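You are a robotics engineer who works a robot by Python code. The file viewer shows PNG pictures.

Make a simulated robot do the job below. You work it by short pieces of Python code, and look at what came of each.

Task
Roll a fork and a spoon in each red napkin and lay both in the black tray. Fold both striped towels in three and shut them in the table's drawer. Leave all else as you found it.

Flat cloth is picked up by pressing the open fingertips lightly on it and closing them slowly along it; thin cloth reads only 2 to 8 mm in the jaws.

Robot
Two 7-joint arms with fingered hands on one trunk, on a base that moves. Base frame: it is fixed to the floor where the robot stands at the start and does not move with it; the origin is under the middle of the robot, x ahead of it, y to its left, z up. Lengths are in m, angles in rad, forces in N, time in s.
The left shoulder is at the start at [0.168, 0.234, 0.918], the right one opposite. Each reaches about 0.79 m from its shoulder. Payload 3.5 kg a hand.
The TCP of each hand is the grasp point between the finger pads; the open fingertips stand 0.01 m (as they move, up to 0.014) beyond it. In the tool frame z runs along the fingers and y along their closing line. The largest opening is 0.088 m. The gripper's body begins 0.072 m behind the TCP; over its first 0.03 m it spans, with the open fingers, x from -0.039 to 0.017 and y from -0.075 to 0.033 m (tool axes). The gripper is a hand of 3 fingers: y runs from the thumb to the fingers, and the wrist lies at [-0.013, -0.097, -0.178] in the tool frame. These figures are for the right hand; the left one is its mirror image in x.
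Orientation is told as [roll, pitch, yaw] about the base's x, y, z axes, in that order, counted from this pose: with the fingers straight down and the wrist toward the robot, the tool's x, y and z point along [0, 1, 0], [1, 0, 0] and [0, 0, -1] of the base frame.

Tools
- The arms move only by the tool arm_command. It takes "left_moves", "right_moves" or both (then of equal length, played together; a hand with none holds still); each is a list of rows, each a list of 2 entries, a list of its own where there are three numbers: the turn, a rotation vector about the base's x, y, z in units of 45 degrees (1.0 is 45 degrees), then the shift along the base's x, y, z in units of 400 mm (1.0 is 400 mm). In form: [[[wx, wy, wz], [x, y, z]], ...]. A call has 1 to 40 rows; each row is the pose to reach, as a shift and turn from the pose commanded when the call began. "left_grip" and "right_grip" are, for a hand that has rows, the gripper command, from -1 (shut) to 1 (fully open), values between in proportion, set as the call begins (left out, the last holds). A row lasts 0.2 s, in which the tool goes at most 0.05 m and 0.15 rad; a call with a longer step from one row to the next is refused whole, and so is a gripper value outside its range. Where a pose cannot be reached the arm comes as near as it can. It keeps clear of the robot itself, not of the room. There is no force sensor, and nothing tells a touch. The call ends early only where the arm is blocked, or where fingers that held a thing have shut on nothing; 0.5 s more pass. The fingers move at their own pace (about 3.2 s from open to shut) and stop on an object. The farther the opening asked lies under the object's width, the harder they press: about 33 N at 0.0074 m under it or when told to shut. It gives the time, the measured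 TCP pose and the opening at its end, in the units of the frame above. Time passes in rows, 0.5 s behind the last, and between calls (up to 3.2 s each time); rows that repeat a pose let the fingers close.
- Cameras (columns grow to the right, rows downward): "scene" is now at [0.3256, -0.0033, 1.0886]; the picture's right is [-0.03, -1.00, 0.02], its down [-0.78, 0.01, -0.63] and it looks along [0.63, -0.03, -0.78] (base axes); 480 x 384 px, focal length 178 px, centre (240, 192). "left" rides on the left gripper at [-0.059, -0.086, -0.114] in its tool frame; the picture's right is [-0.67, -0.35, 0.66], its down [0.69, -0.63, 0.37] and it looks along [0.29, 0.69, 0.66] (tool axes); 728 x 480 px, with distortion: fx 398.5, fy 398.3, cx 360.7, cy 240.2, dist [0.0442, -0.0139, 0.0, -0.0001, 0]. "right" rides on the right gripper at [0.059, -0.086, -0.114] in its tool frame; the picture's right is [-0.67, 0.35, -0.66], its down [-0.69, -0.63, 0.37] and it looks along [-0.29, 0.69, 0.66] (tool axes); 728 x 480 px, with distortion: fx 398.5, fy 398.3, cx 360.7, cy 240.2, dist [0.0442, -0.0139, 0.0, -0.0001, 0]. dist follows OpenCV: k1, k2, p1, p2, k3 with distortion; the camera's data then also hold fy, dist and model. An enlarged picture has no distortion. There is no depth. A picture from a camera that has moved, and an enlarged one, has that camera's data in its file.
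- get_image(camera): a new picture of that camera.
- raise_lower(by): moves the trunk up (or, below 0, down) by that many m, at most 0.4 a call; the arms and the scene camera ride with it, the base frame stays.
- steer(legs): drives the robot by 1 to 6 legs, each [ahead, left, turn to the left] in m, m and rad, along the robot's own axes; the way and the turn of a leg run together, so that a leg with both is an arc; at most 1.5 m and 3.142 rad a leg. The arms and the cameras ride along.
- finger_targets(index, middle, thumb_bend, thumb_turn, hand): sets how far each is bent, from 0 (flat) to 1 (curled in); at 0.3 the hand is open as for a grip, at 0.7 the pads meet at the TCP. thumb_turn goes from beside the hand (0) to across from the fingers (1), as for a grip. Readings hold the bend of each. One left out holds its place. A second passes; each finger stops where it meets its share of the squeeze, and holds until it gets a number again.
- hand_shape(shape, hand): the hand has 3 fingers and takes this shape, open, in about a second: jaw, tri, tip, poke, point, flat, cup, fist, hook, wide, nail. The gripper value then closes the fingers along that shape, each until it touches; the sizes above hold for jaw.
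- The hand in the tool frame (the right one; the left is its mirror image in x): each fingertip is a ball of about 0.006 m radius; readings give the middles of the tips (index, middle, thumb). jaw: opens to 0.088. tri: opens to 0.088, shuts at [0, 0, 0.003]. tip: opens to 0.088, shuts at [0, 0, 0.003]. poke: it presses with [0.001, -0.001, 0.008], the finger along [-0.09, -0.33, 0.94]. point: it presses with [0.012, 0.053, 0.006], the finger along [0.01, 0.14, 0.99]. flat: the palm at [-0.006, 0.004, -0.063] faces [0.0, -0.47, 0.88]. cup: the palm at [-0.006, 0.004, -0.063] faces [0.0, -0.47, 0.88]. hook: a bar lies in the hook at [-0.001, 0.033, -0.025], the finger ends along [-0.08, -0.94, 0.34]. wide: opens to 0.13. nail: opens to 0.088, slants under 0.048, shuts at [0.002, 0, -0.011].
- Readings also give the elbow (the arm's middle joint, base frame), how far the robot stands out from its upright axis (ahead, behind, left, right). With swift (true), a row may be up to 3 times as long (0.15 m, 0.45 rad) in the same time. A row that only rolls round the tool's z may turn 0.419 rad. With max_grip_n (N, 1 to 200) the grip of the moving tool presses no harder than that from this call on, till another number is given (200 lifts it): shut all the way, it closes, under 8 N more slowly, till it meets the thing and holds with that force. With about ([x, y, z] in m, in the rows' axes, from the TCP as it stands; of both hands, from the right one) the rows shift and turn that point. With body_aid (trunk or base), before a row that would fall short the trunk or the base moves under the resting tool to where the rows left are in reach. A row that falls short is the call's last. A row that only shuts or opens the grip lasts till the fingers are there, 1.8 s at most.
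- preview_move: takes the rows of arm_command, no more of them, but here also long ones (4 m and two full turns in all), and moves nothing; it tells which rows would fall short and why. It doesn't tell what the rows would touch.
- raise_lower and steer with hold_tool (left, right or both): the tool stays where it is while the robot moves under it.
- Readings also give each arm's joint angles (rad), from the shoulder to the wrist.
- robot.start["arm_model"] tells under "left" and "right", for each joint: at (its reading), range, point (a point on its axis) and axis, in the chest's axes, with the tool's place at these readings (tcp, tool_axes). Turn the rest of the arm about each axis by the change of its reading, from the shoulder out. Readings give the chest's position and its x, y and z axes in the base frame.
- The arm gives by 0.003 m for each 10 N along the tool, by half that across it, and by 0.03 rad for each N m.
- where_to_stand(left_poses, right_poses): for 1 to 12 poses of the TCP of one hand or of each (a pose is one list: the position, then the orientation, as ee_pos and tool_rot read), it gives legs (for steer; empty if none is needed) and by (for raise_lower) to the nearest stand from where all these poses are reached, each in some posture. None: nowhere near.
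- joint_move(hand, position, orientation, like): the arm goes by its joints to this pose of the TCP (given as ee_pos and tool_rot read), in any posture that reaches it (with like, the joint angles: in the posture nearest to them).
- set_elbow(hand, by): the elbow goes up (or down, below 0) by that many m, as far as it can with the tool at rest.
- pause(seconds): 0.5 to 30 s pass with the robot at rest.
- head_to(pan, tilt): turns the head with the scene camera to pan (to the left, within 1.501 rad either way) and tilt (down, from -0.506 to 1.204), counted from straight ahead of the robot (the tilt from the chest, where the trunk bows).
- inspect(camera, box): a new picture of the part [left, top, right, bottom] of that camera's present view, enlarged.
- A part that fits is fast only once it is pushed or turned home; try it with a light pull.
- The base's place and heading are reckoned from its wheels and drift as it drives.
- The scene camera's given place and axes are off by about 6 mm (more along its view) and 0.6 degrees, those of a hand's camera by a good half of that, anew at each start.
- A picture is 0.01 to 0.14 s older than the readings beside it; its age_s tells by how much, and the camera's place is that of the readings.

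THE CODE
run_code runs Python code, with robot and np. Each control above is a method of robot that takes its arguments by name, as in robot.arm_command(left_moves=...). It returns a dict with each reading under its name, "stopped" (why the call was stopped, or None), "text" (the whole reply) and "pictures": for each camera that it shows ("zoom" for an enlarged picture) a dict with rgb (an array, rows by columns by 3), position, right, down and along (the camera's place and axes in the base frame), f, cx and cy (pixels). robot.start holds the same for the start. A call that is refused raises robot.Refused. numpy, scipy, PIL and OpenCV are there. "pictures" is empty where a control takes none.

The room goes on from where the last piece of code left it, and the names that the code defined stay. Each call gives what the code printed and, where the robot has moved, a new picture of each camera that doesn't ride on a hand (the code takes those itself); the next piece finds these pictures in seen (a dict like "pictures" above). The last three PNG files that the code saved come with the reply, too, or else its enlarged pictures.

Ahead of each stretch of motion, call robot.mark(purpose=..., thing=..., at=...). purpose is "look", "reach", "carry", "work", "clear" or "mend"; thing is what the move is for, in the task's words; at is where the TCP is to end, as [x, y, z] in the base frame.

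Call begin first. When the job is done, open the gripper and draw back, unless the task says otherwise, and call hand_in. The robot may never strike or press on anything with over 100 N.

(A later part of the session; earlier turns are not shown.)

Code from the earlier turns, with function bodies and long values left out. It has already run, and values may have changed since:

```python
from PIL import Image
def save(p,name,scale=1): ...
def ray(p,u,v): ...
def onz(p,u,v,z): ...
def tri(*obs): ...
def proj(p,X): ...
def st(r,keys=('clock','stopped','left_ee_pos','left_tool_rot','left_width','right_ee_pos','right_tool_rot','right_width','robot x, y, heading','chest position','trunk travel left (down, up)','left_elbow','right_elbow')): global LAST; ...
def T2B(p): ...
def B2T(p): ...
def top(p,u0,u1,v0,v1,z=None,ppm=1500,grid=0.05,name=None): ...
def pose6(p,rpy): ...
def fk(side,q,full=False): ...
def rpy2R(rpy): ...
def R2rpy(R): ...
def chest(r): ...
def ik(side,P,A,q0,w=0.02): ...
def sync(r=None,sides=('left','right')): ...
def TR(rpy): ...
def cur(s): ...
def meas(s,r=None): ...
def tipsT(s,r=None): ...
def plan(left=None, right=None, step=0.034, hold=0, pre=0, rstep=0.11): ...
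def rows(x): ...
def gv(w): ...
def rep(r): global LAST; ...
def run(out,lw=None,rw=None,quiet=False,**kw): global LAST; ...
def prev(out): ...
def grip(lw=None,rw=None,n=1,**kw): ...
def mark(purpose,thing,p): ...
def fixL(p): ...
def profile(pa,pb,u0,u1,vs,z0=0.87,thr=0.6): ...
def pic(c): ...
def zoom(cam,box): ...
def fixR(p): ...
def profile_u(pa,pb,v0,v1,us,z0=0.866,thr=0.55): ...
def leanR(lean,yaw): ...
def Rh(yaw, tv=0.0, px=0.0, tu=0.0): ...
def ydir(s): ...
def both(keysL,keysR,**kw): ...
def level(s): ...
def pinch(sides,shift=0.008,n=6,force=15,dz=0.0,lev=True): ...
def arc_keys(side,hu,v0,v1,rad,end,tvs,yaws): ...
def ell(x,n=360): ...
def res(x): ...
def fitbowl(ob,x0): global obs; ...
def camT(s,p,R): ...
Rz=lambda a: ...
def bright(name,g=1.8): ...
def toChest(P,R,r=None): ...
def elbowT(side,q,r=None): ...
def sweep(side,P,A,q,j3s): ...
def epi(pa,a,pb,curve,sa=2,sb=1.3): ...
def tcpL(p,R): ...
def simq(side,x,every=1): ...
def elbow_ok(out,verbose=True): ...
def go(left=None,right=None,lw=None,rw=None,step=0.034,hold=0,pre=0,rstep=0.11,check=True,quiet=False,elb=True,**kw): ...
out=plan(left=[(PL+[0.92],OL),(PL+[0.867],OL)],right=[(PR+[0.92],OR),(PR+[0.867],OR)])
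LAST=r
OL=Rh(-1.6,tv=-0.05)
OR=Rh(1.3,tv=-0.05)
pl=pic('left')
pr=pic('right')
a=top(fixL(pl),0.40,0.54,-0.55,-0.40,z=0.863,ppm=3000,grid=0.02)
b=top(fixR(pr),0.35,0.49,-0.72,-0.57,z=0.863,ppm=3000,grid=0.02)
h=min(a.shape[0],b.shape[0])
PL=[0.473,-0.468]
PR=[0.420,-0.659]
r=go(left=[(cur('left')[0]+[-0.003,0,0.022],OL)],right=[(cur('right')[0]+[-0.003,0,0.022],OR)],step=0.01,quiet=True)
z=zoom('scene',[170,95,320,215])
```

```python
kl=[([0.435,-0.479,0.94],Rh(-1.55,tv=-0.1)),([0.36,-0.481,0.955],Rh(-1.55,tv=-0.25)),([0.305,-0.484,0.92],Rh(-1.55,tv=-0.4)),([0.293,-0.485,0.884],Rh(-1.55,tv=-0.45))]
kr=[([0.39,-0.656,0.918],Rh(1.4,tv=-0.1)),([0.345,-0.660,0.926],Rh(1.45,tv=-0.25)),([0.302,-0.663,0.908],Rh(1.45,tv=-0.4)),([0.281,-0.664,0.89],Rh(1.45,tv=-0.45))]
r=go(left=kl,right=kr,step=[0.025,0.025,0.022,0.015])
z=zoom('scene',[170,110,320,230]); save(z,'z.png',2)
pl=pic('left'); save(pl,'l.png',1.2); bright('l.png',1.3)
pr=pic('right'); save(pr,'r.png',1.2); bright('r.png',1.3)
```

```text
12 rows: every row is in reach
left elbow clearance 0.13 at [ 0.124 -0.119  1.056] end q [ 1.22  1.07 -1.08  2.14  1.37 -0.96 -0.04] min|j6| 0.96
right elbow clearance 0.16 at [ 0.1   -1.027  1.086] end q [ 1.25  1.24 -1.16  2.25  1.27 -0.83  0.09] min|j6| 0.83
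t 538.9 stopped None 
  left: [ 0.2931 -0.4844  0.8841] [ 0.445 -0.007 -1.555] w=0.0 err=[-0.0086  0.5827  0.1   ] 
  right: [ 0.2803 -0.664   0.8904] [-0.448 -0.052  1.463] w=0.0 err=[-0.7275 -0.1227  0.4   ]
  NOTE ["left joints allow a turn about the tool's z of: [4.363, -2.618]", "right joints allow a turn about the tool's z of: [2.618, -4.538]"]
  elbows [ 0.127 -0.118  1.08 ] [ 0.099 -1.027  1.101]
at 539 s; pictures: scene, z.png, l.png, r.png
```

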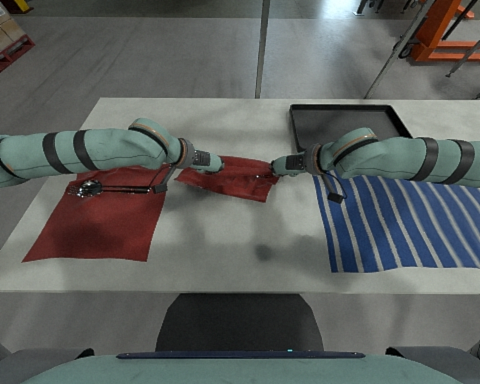

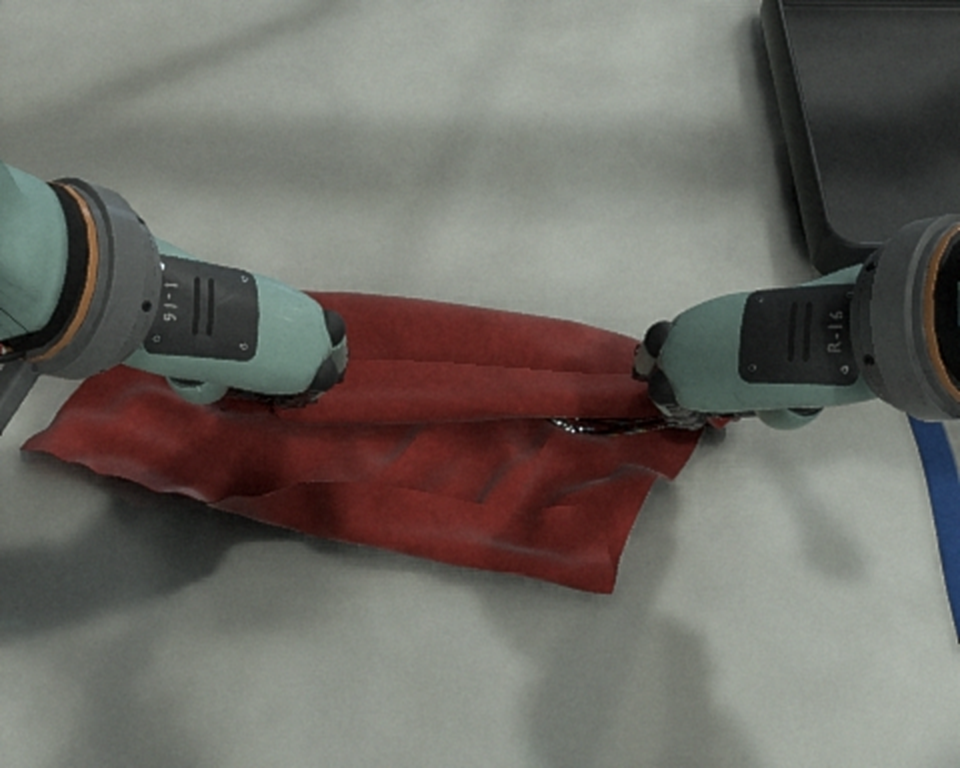

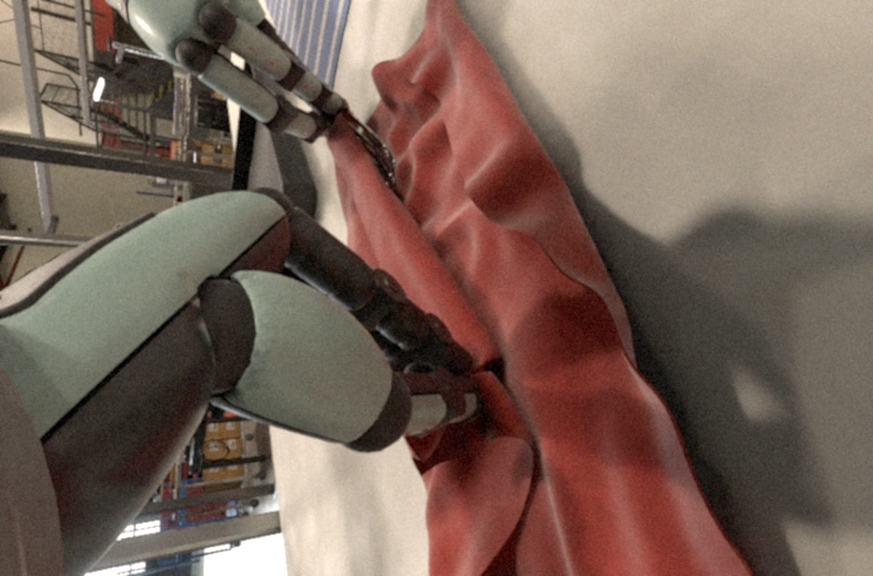

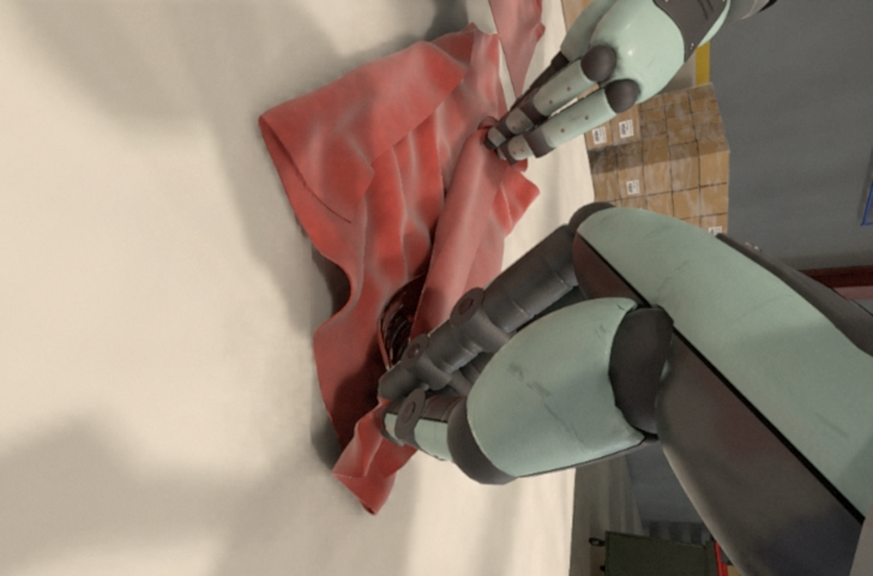

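```python
r=go(left=[([0.285,-0.483,0.882],Rh(-1.55,tv=-0.2))],right=[([0.270,-0.665,0.884],Rh(1.45,tv=-0.2))],step=0.008,quiet=True)
r=grip(lw=0.03,rw=0.03,quiet=True)
mark('clear','red napkin',[0.24,-0.68,0.95])
r=go(left=[([0.281,-0.481,0.915],Rh(-1.55,tv=-0.15)),([0.27,-0.40,0.95],Rh(-1.55,tv=-0.05))],right=[([0.266,-0.667,0.917],Rh(1.45,tv=-0.15)),([0.24,-0.68,0.95],Rh(1.45,tv=-0.05))],step=[0.015,0.03],quiet=True)
z=zoom('scene',[160,110,310,230]); save(z,'z.png',2)
pr=pic('right'); save(pr,'r.png',1.2); bright('r.png',1.3)
top(z,0.17,0.42,-0.72,-0.32,z=0.868,ppm=2200,name='t.png'); bright('t.png',1.3)
```

```text
3 rows: every row is in reach
6 rows: every row is in reach
at 543 s; pictures: scene, z.png, r.png, t.png
```

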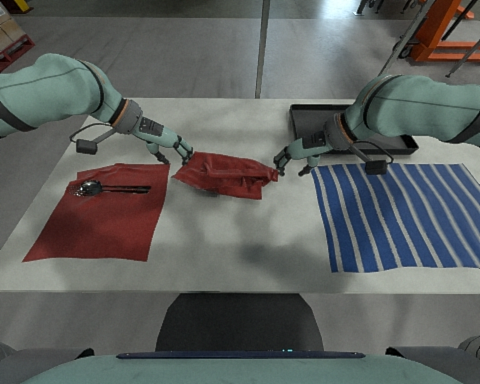

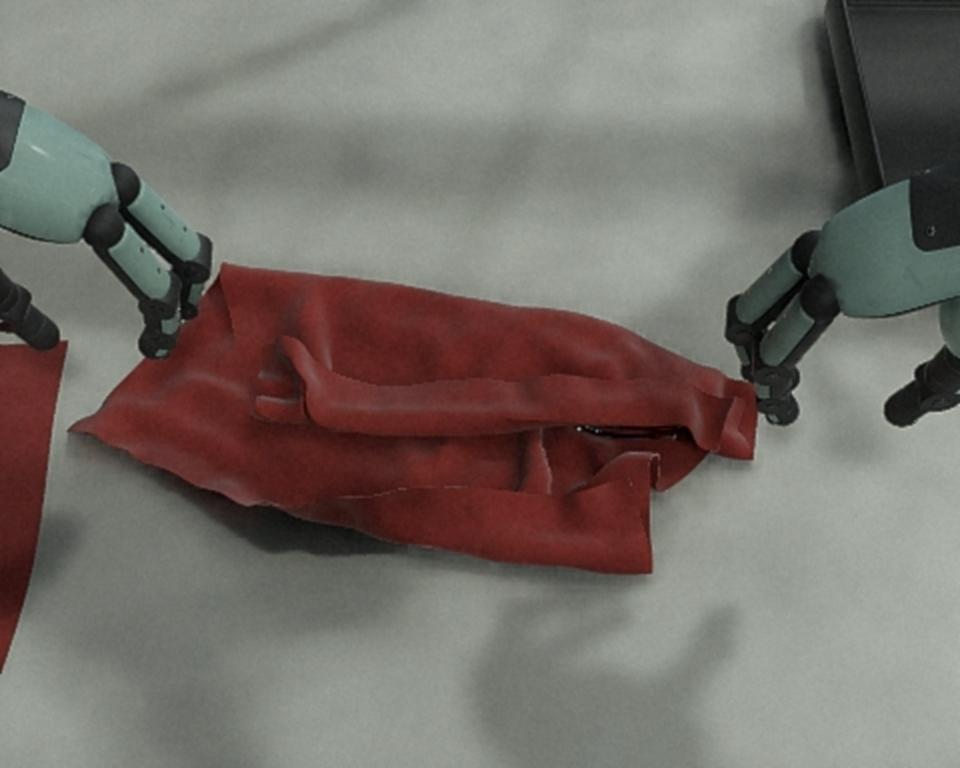

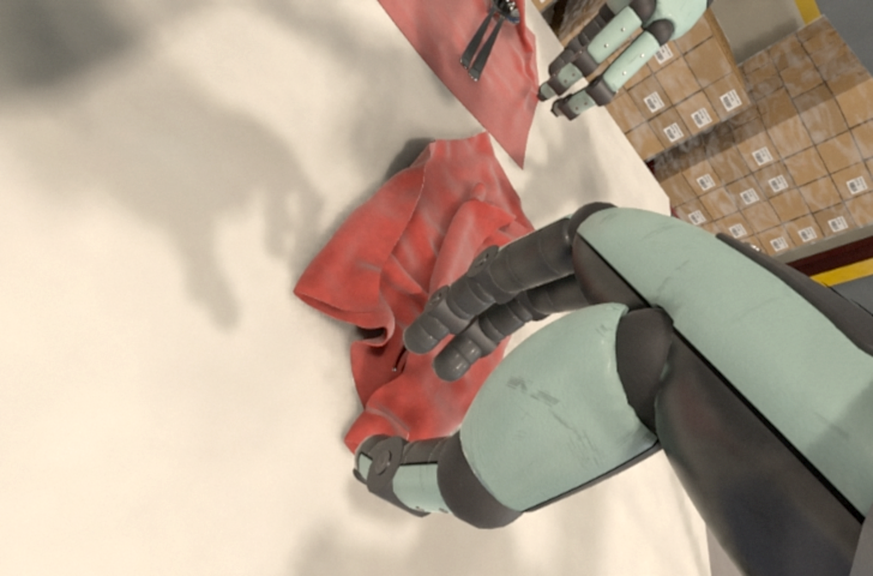

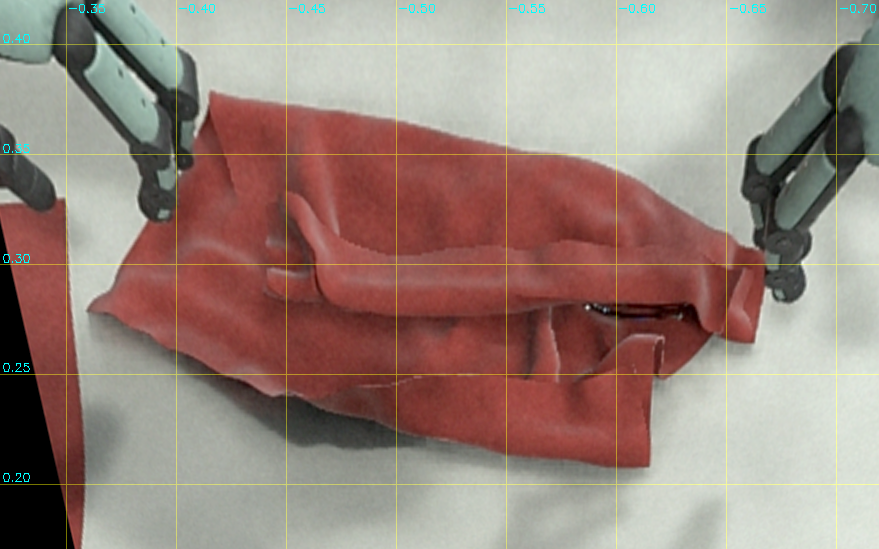

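```python
zr=zoom('right',[230,170,380,330]); save(zr,'r.png',1.5); bright('r.png',1.3)
z=zoom('scene',[232,168,282,208]); save(z,'z.png',2); bright('z.png',1.5)
pl=pic('left'); save(pl,'l.png',1.3); bright('l.png',1.3)
```

```text
at 543 s; pictures: r.png, z.png, l.png
```

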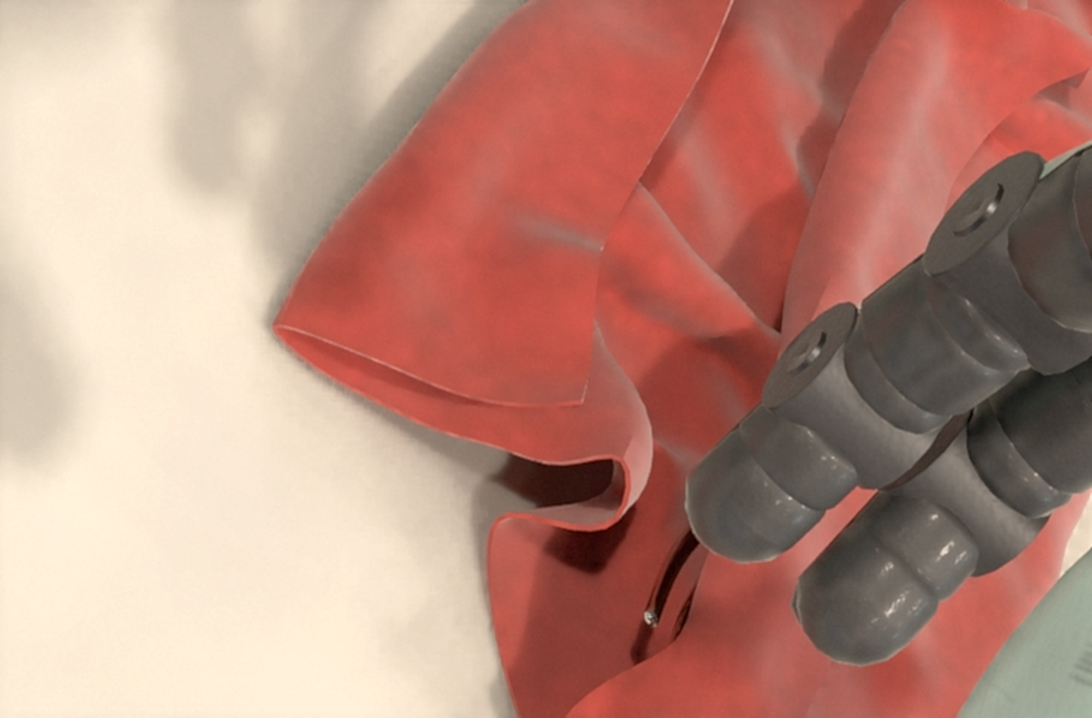

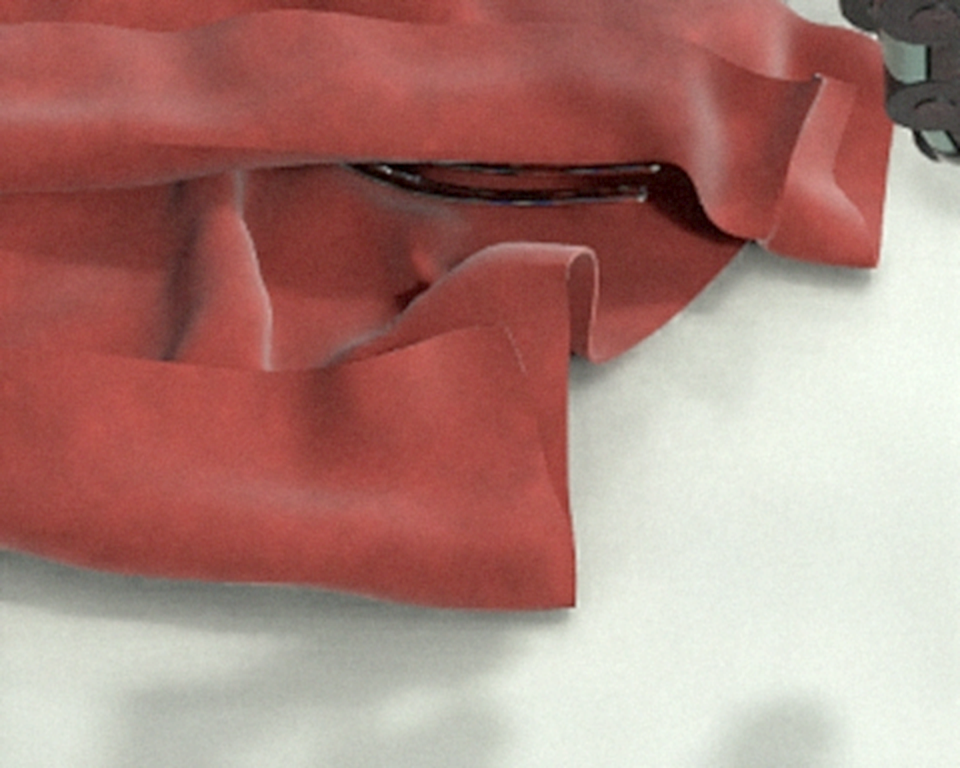

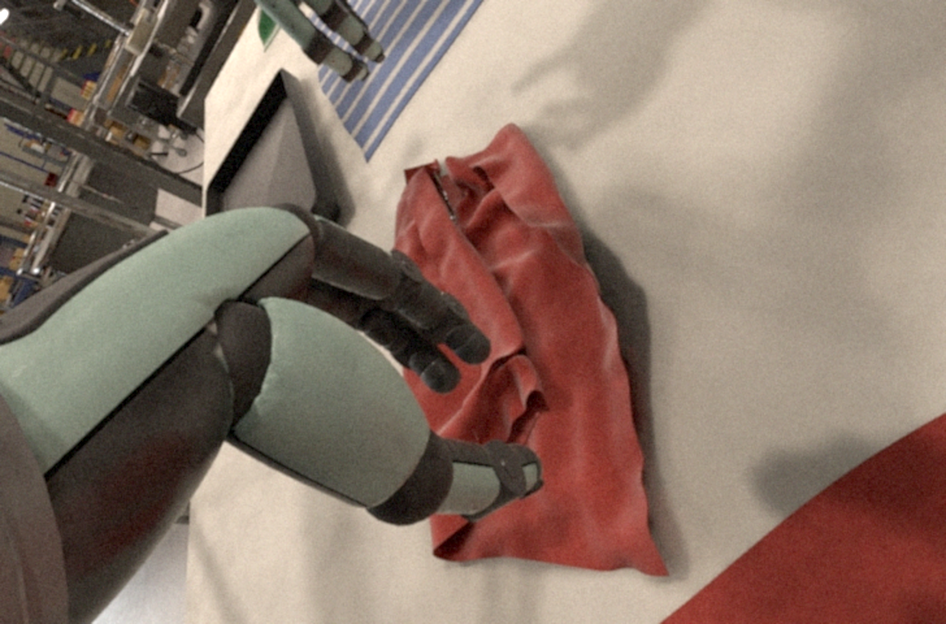

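```python
zrf=fixR(zr)
for n,a,b in [('hemc',(508,326),(583,403)),('pleat',(580,250),(618,458)),('tine',(645,197),(650,618)),('fold',(575,605),(277,327))]:
    t=tri((z,a[0]/2,a[1]/2),(zrf,b[0]/1.5,b[1]/1.5)); print(n,B2T(t[0]),t[1])
OR=Rh(1.5,tv=0.1)
mark('work','red napkin',[0.165,-0.587,0.875])
r=go(right=[([0.26,-0.595,0.915],OR),([0.260,-0.585,0.874],OR)],rw=0.03,step=[0.028,0.014],quiet=True)
z=zoom('scene',[215,160,295,224]); save(z,'z0.png',1.6); bright('z0.png',1.4)
r=go(right=[([0.215,-0.586,0.875],OR),([0.17,-0.59,0.875],OR),([0.165,-0.62,0.91],Rh(1.5,tv=-0.05))],step=[0.015,0.018,0.02],quiet=True)
z=zoom('scene',[160,130,310,250]); save(z,'z.png',2); bright('z.png',1.3)
```

```text
hemc [ 0.2488 -0.6073  0.8768] [0.0007, 0.0007]
pleat [ 0.2542 -0.6171  0.8857] [0.0006, 0.0006]
tine [ 0.2716 -0.6284  0.8763] [0.001, 0.001]
fold [ 0.2121 -0.6166  0.8597] [0.0002, 0.0002]
7 rows: every row is in reach
8 rows: every row is in reach
at 547 s; pictures: scene, z0.png, z.png
```

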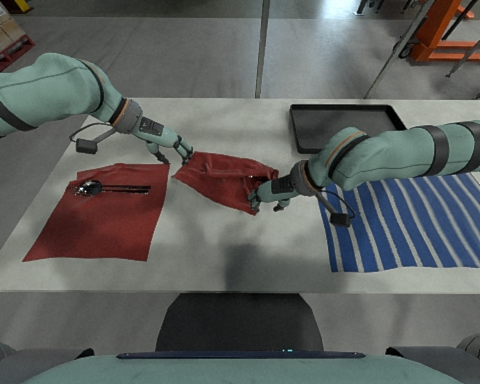

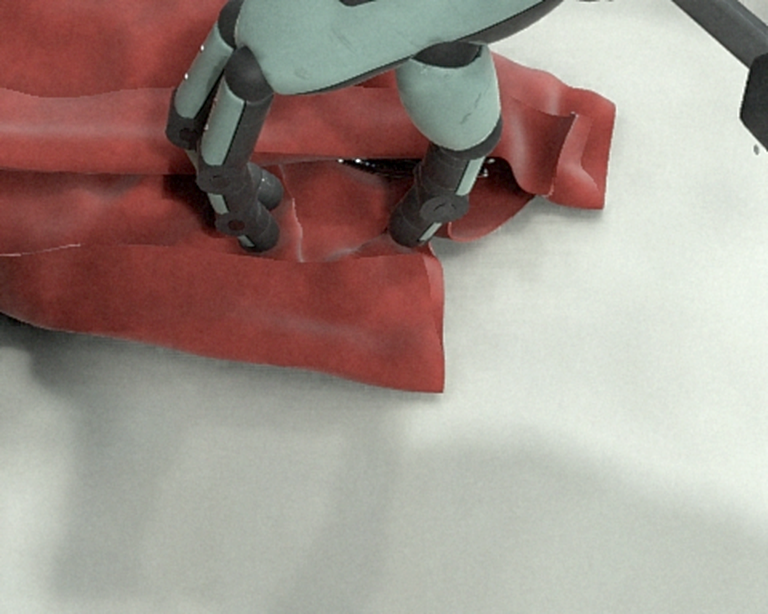

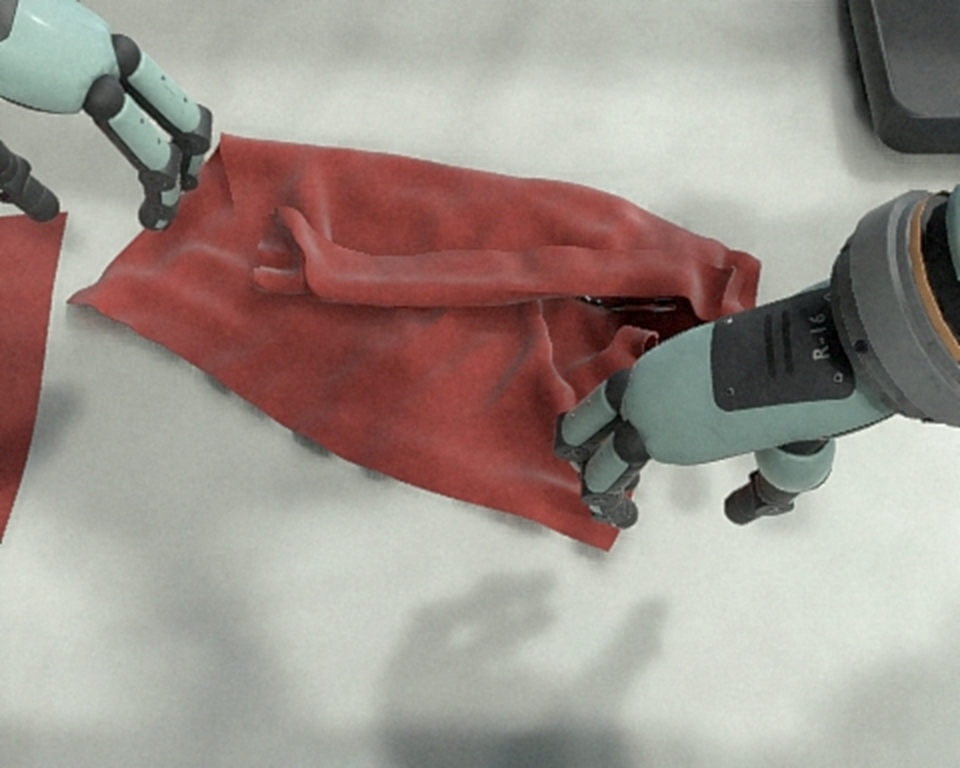

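```python
pr=pic('right'); pl=pic('left')
a=top(z,0.14,0.42,-0.70,-0.32,z=0.864,ppm=2200,grid=0.02); b=top(fixR(pr),0.14,0.42,-0.70,-0.50,z=0.864,ppm=2200,grid=0.02)
Image.fromarray(np.hstack([a,b])).save('t.png'); bright('t.png',1.3)
```

```text
at 547 s; pictures: t.png
```

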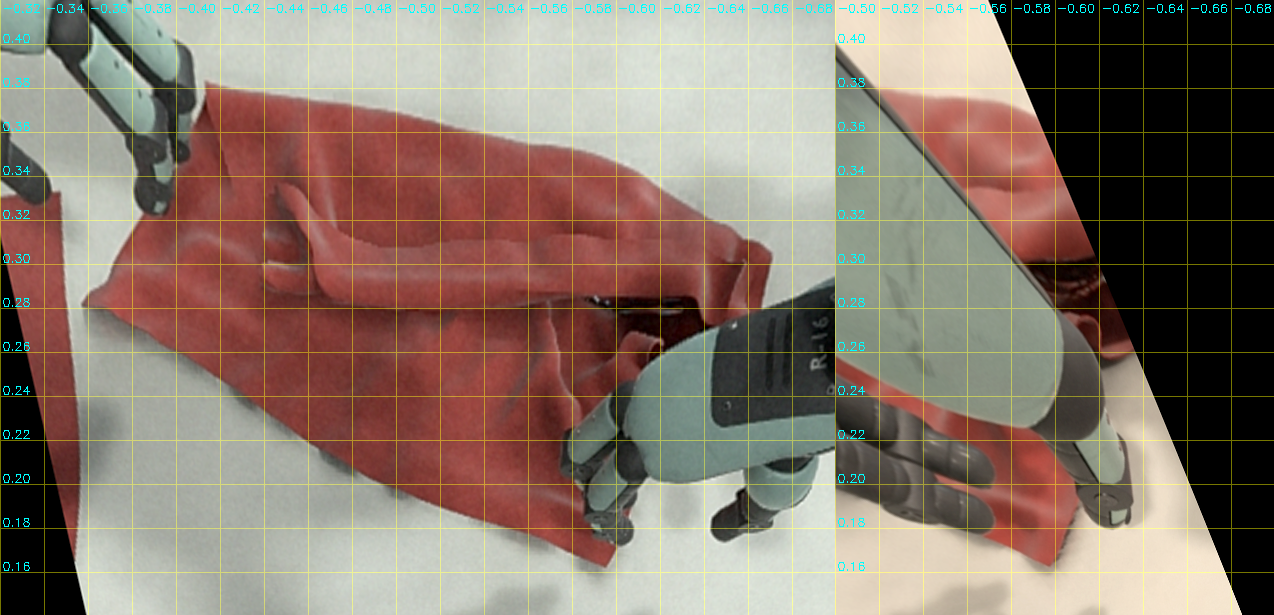

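```python
PL=[0.269,-0.400];PR=[0.185,-0.566]
OL=Rh(-1.88,tv=-0.04);OR=Rh(1.2,tv=-0.04)
mark('reach','red napkin',PR+[0.867])
r=go(left=[(PL+[0.895],OL),(PL+[0.867],OL)],right=[(PR+[0.895],OR),(PR+[0.867],OR)],lw=0.03,rw=0.03,step=[0.02,0.01])
print(tipsT('left'),tipsT('right'))
mark('work','red napkin',[0.37,-0.63,0.875])
r=pinch(['left','right'],shift=0.008,force=15)
r=go(left=[(cur('left')[0]+[0.004,-0.001,0.02],OL)],right=[(cur('right')[0]+[0.004,-0.001,0.022],OR)],step=0.01,quiet=True)
z=zoom('scene',[160,130,310,250]); save(z,'z.png',2); bright('z.png',1.3)
```

```text
6 rows: every row is in reach
left elbow clearance 0.155 at [ 0.11  -0.102  1.081] end q [ 1.27  1.17 -1.14  1.83  2.38 -1.29 -0.77] min|j6| 1.21
right elbow clearance 0.163 at [ 0.168 -0.944  1.089] end q [ 1.48  0.93 -1.4   2.32  1.22 -1.05  0.97] min|j6| 0.9
t 549.0 stopped None 
  left: [ 0.2677 -0.4004  0.8703] [ 0.042  0.005 -1.878] w=0.0289 err=[-1.2137 -0.502   3.3   ] 
  right: [ 0.1832 -0.5655  0.8708] [-0.042 -0.017  1.199] w=0.0308 err=[-1.8164  0.3403  3.8   ]
  NOTE ["left joints allow a turn about the tool's z of: [3.665, -2.443]", "right joints allow a turn about the tool's z of: [1.222, -4.887]"]
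  elbows [ 0.109 -0.1    1.087] [ 0.17  -0.943  1.098]
[[ 0.2574 -0.4182  0.8671]
 [ 0.2714 -0.423   0.8675]
 [ 0.2746 -0.3797  0.8674]] [[ 0.1863 -0.5439  0.8667]
 [ 0.1993 -0.5484  0.869 ]
 [ 0.1767 -0.586   0.8686]]
t 550.8 stopped None 
  left: [ 0.2655 -0.4085  0.8712] [ 0.044  0.009 -1.88 ] w=0.0 err=[-0.9716 -0.952   4.2   ] 
  right: [ 0.1852 -0.5593  0.8718] [-0.04  -0.044  1.199] w=0.0 err=[-2.5385 -1.0999  4.8   ]
  NOTE ["left joints allow a turn about the tool's z of: [3.665, -2.443]", "right joints allow a turn about the tool's z of: [1.222, -4.887]"]
left [[-0.0045, 0.004, 0.0039], [0.0099, 0.0012, 0.0036], [-0.0003, -0.0077, 0.0041]] [0.68, 0.71, 0.7, 1.0]
right [[0.0055, -0.0013, 0.0036], [-0.0105, -0.0009, 0.0038], [-0.0008, -0.0109, 0.0034]] [0.71, 0.72, 0.7, 1.0]
3 rows: every row is in reach
at 553 s; pictures: scene, z.png
```

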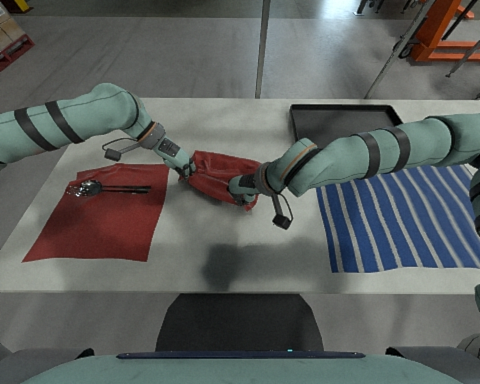

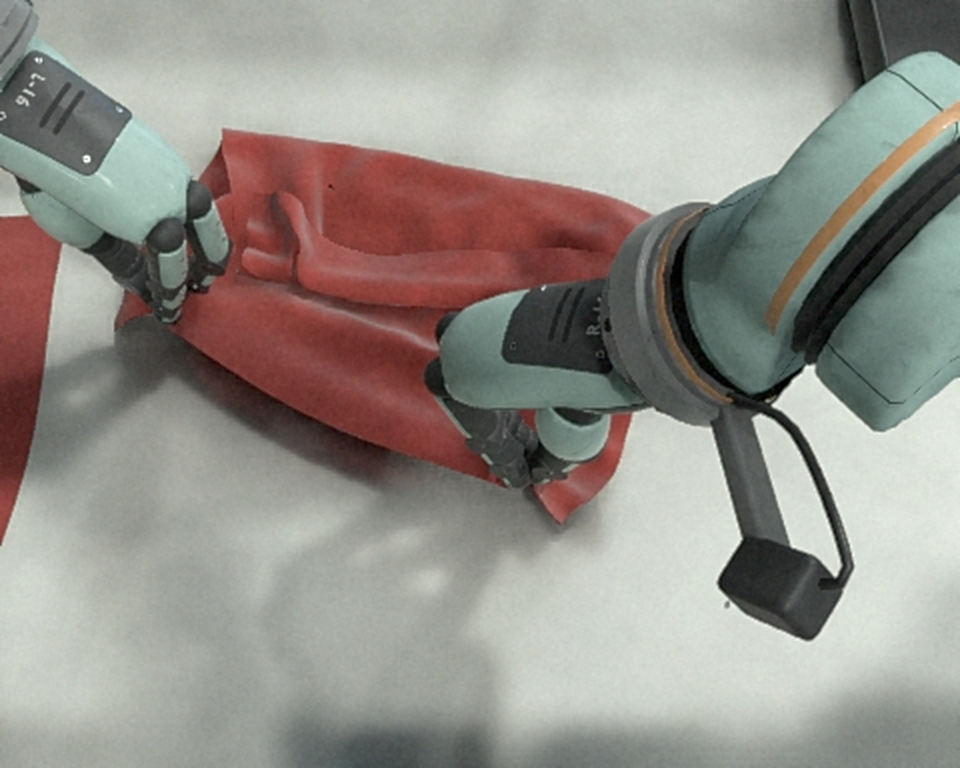

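```python
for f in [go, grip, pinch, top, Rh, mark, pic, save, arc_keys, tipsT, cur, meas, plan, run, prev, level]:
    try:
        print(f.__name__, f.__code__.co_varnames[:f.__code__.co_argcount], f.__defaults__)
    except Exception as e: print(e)
print(cur('left'), cur('right'))
print(tipsT('left'), tipsT('right'))
ps=pic('scene'); pl=pic('left'); pr=pic('right')
save(ps,'s.png',2); save(pl,'l.png',1); save(pr,'r.png',1)
```

```text
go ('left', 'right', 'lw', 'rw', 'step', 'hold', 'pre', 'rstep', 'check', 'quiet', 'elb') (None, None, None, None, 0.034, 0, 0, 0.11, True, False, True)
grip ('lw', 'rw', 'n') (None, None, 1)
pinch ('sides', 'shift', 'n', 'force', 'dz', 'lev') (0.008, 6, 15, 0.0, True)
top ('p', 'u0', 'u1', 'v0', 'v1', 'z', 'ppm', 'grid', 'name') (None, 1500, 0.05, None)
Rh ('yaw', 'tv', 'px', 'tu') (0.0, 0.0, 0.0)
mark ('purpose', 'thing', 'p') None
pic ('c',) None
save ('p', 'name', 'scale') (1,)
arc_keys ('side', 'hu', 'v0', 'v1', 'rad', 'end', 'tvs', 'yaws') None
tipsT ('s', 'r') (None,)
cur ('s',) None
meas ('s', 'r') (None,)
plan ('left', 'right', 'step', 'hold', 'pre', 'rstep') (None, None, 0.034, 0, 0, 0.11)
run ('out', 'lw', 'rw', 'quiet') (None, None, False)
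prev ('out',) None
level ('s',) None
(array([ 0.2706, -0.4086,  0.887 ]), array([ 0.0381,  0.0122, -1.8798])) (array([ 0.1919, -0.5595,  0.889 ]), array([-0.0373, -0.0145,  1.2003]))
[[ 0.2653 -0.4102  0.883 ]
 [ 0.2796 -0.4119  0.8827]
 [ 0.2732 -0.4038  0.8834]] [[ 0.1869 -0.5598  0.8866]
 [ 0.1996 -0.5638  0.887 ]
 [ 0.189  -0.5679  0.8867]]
at 553 s; pictures: s.png, l.png, r.png
```

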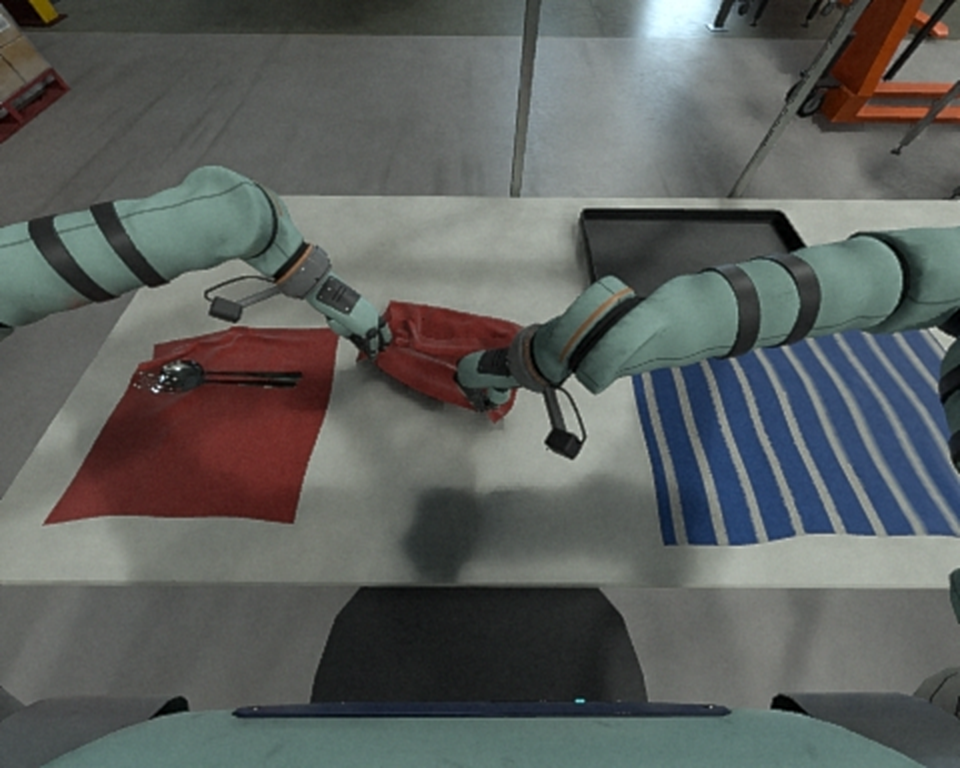

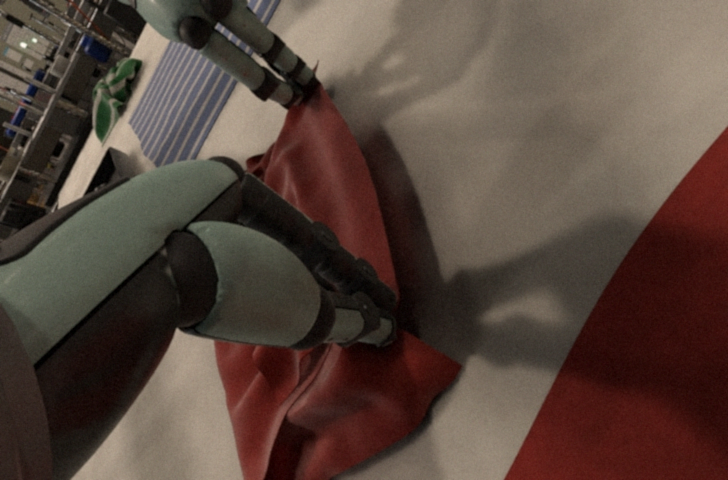

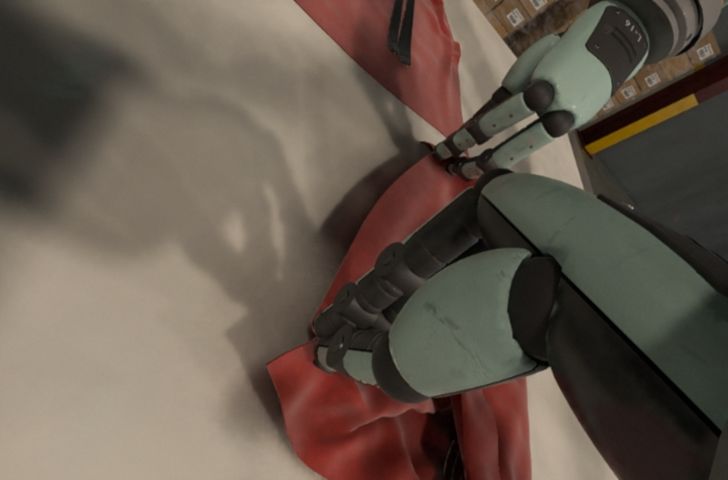

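```python
z=zoom('scene',[160,130,290,234])
save(z,'z.png',1)
top(z,0.12,0.45,-0.72,-0.34,z=0.868,ppm=2200,grid=0.05,name='t.png')
import dis
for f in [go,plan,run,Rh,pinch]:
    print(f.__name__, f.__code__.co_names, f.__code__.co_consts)
```

```text
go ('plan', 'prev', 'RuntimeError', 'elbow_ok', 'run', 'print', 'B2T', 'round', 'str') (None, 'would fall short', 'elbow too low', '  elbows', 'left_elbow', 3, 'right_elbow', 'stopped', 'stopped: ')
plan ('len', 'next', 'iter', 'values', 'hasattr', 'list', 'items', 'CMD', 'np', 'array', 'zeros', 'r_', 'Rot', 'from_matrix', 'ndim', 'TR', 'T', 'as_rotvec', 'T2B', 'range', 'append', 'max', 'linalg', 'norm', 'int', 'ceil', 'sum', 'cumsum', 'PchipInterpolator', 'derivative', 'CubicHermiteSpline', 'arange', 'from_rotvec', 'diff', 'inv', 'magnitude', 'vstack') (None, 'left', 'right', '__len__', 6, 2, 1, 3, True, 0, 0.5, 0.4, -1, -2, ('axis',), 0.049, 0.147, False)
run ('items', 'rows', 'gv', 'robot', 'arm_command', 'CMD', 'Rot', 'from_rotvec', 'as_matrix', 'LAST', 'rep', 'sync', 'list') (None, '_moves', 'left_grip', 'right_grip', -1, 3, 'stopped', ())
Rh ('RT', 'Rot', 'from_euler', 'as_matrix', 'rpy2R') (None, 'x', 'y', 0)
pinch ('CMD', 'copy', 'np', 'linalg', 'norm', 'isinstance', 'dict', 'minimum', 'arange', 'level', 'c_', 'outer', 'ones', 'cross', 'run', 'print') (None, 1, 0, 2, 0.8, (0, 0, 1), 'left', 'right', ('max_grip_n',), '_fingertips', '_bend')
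at 553 s; pictures: z.png, t.png
```

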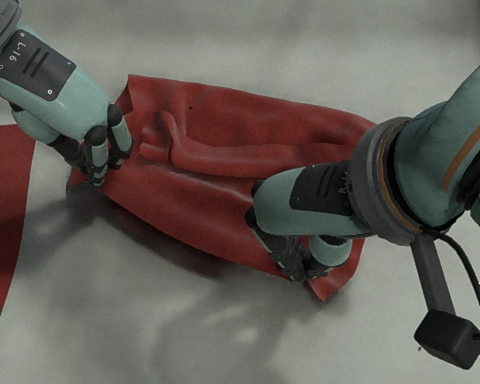

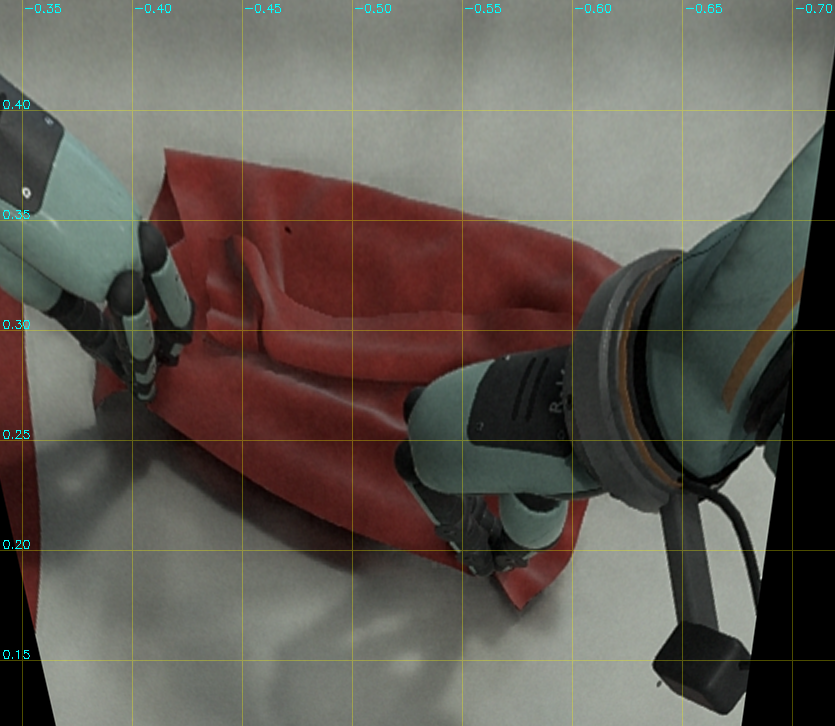

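```python
H0=np.array([0.325,-0.44]); dH=np.array([-0.287,-0.958]); nH=np.array([0.958,-0.287])
def wrapkeys(side,yaw,rads,ends):
    p=cur(side)[0]; a=(p[:2]-H0)@dH
    ks=[]
    for ang,r,tv in zip([140,110,80,50,25],rads,[0.0,0.12,0.27,0.40,0.50]):
        t=np.radians(ang); q=H0+a*dH+nH*r*np.cos(t)
        ks.append(([q[0],q[1],0.870+r*np.sin(t)],Rh(yaw,tv=tv)))
    q=H0+a*dH+nH*ends
    ks.append(([q[0],q[1],0.875],Rh(yaw,tv=0.55)))
    return ks
KL=wrapkeys('left',-1.88,[0.063,0.063,0.064,0.066,0.068],0.070)
KR=wrapkeys('right',1.2,[0.095,0.096,0.098,0.100,0.103],0.106)
print([np.round(k[0],3) for k in KL]); print([np.round(k[0],3) for k in KR])
mark('work','red napkin',KR[-1][0])
go(left=KL[:3],right=KR[:3],step=0.025)
ps=pic('scene'); pl=pic('left'); pr=pic('right')
save(zoom('scene',[160,110,290,214]),'z.png',2); save(pl,'l.png',1); save(pr,'r.png',1)
```

```text
[array([ 0.283, -0.412,  0.91 ]), array([ 0.309, -0.42 ,  0.929]), array([ 0.34 , -0.429,  0.933]), array([ 0.37 , -0.438,  0.921]), array([ 0.388, -0.444,  0.899]), array([ 0.396, -0.446,  0.875])]
[array([ 0.211, -0.565,  0.931]), array([ 0.25 , -0.577,  0.96 ]), array([ 0.297, -0.591,  0.967]), array([ 0.343, -0.605,  0.947]), array([ 0.371, -0.613,  0.914]), array([ 0.383, -0.617,  0.875])]
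6 rows: every row is in reach
left elbow clearance 0.152 at [ 0.179 -0.197  1.078] end q [ 1.45  0.81 -1.03  1.16  2.81 -1.96 -0.49] min|j6| 1.35
right elbow clearance 0.203 at [ 0.17  -0.941  1.129] end q [ 1.63  0.93 -1.21  1.71  2.27 -1.26  0.29] min|j6| 1.02
t 554.4 stopped None 
  left: [ 0.3392 -0.4295  0.9334] [-0.258 -0.082 -1.867] w=0.0 err=[-0.6054 -0.2616  0.3723] 
  right: [ 0.2953 -0.5904  0.9671] [0.253 0.096 1.217] w=0.0 err=[-2.2357  0.5606  0.5888]
  NOTE ["left joints allow a turn about the tool's z of: [0.0, -3.316]", "right joints allow a turn about the tool's z of: [2.443, -0.873]"]
  elbows [ 0.178 -0.19   1.095] [ 0.172 -0.934  1.152]
at 554 s; pictures: scene, z.png, l.png, r.png
```

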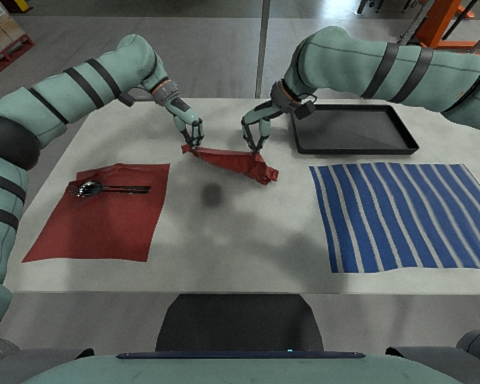

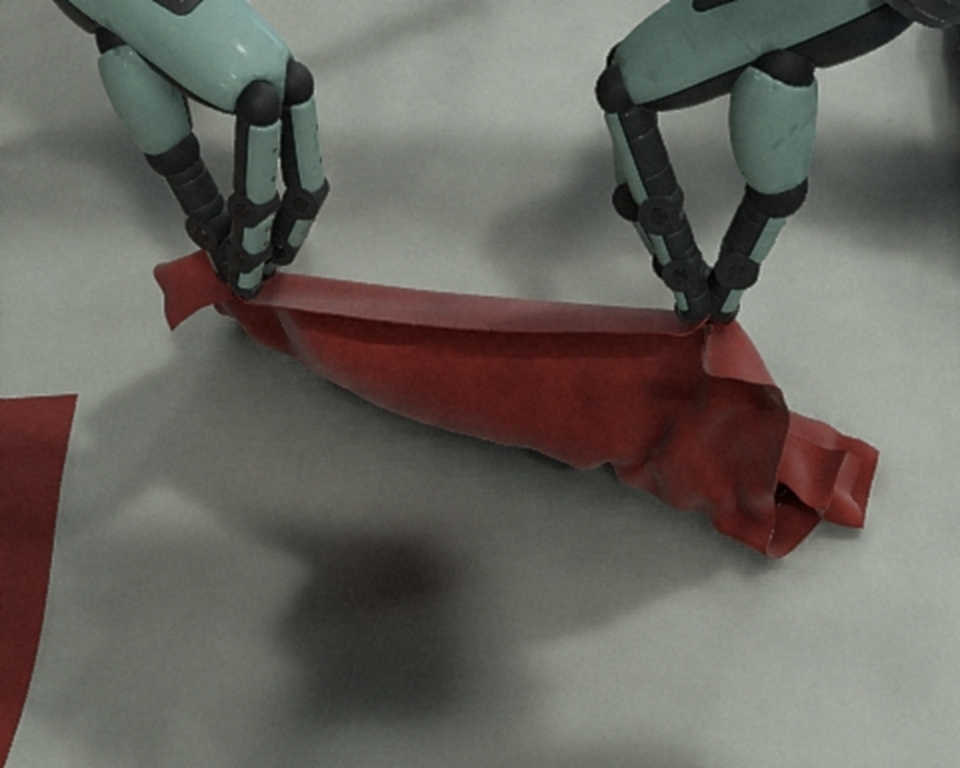

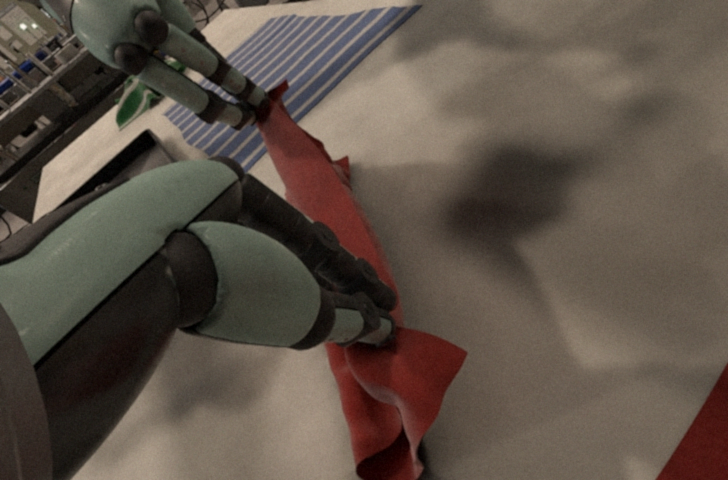

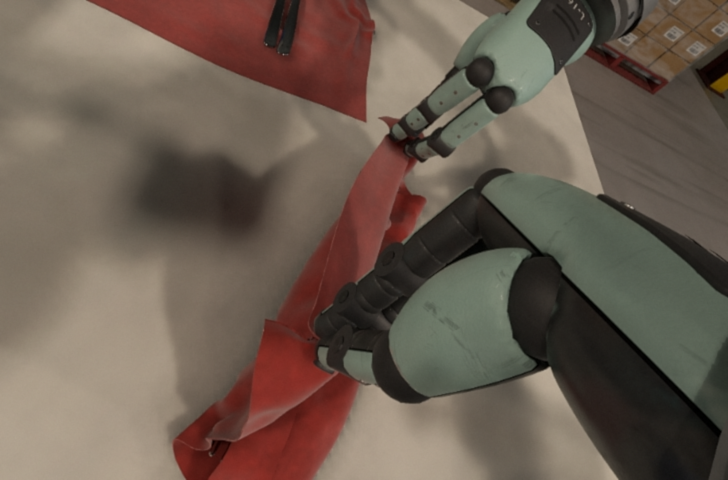

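```python
go(left=KL[3:],right=KR[3:],step=0.02)
ps=pic('scene'); pl=pic('left'); pr=pic('right')
z=zoom('scene',[170,120,290,216])
save(z,'z.png',2); save(pl,'l.png',1); save(pr,'r.png',1)
```

```text
7 rows: left hand would fall short: row 4, 5, 6, 7 (row 4: joint 5 at its end (1 is at the shoulder); short by 0.004 m and 0.017 rad; the last pose is in reach with the trunk moved by -0.15 m; with body_aid the robot looks for a place from which the rows are in reach)
Traceback (most recent call last):
  File "code232", line 2, in <module>
    go(left=KL[3:],right=KR[3:],step=0.02)
    ~~^^^^^^^^^^^^^^^^^^^^^^^^^^^^^^^^^^^^
  File "code172", line 23, in go
    if check and not prev(out): raise RuntimeError('would fall short')
                                ^^^^^^^^^^^^^^^^^^^^^^^^^^^^^^^^^^^^^^
RuntimeError: would fall short
at 554 s; pictures: scene
```

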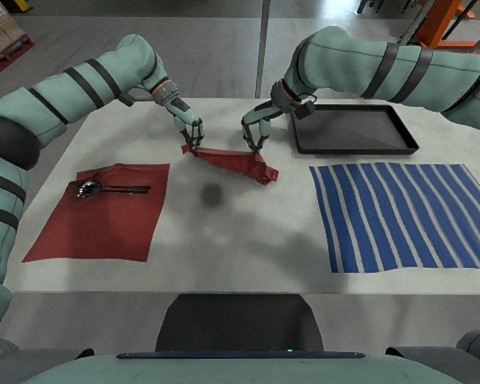

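```python
print(np.round(LAST['left_joints'],2) if 'left_joints' in LAST else [k for k in LAST])
for yaws,tvs in [([-1.8,-1.72,-1.65],[0.38,0.46,0.5]),([-1.85,-1.8,-1.75],[0.33,0.38,0.42]),([-1.88]*3,[0.28,0.3,0.3]),([-1.75,-1.62,-1.55],[0.38,0.46,0.55])]:
    K=[(k[0],Rh(y,tv=t)) for k,y,t in zip(KL[3:],yaws,tvs)]
    print(yaws,tvs); prev(plan(left=K,right=KR[3:],step=0.02))
```

```text
['stopped', 'text', 'clock', 'left_ee_pos', 'left_tool_rot', 'left_width', 'left_shape', 'left_bend', 'left_fingertips', 'left_joint angles', 'left_elbow', 'right_ee_pos', 'right_tool_rot', 'right_width', 'right_shape', 'right_bend', 'right_fingertips', 'right_joint angles', 'right_elbow', "left joints allow a turn about the tool's z of", "right joints allow a turn about the tool's z of", 'trunk travel left (down, up)', 'robot x, y, heading', 'stands out', 'chest position', 'chest axes', 'head pan, tilt', 'pictures']
[-1.8, -1.72, -1.65] [0.38, 0.46, 0.5]
7 rows: left hand would fall short: row 6, 7 (row 6: joint 5 at its end (1 is at the shoulder); short by 0.007 m and 0.017 rad; the last pose is in reach with the trunk moved by -0.1 m; with body_aid the robot looks for a place from which the rows are in reach)
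[-1.85, -1.8, -1.75] [0.33, 0.38, 0.42]
7 rows: left hand would fall short: row 7 (row 7: the arm is stretched; short by 0.007 m and 0.017 rad; the last pose is in reach with the trunk moved by -0.1 m; with body_aid the robot looks for a place from which the rows are in reach)
[-1.88, -1.88, -1.88] [0.28, 0.3, 0.3]
7 rows: every row is in reach
[-1.75, -1.62, -1.55] [0.38, 0.46, 0.55]
7 rows: left hand would fall short: row 7 (row 7: the arm is stretched; short by 0.009 m and 0.035 rad; the last pose is in reach with the trunk moved by -0.1 m; with body_aid the robot looks for a place from which the rows are in reach)
at 554 s; pictures: scene
```

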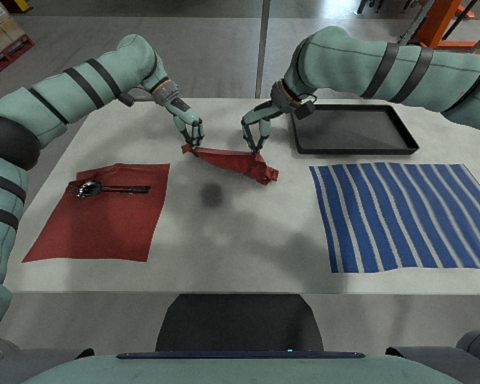

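```python
K=[(k[0],Rh(-1.88,tv=t)) for k,t in zip(KL[3:],[0.28,0.3,0.3])]
K2=[(k[0],Rh(1.2,tv=t)) for k,t in zip(KR[3:],[0.36,0.42,0.45])]
go(left=K,right=K2,step=0.02)
ps=pic('scene'); pl=pic('left'); pr=pic('right')
z=zoom('scene',[170,120,290,216])
save(z,'z.png',2); save(pl,'l.png',1); save(pr,'r.png',1)
```

```text
7 rows: every row is in reach
left elbow clearance 0.14 at [ 0.205 -0.321  1.066] end q [ 1.55  0.39 -1.    0.33  2.8  -2.23 -0.71] min|j6| 1.99
right elbow clearance 0.153 at [ 0.199 -0.866  1.079] end q [ 1.54  0.65 -1.28  1.01  2.54 -1.47 -0.1 ] min|j6| 1.24
t 556.5 stopped None 
  left: [ 0.3984 -0.4471  0.8749] [-0.288 -0.089 -1.867] w=0.0 err=[ 2.3147 -0.546  -0.1   ] 
  right: [ 0.382  -0.616   0.8752] [0.422 0.157 1.229] w=0.0 err=[-0.7482  0.6482  0.2   ]
  NOTE ["left joints allow a turn about the tool's z of: [0.0, -3.491]", "right joints allow a turn about the tool's z of: [2.443, -0.524]"]
  elbows [ 0.204 -0.308  1.058] [ 0.198 -0.874  1.083]
at 557 s; pictures: scene, z.png, l.png, r.png
```

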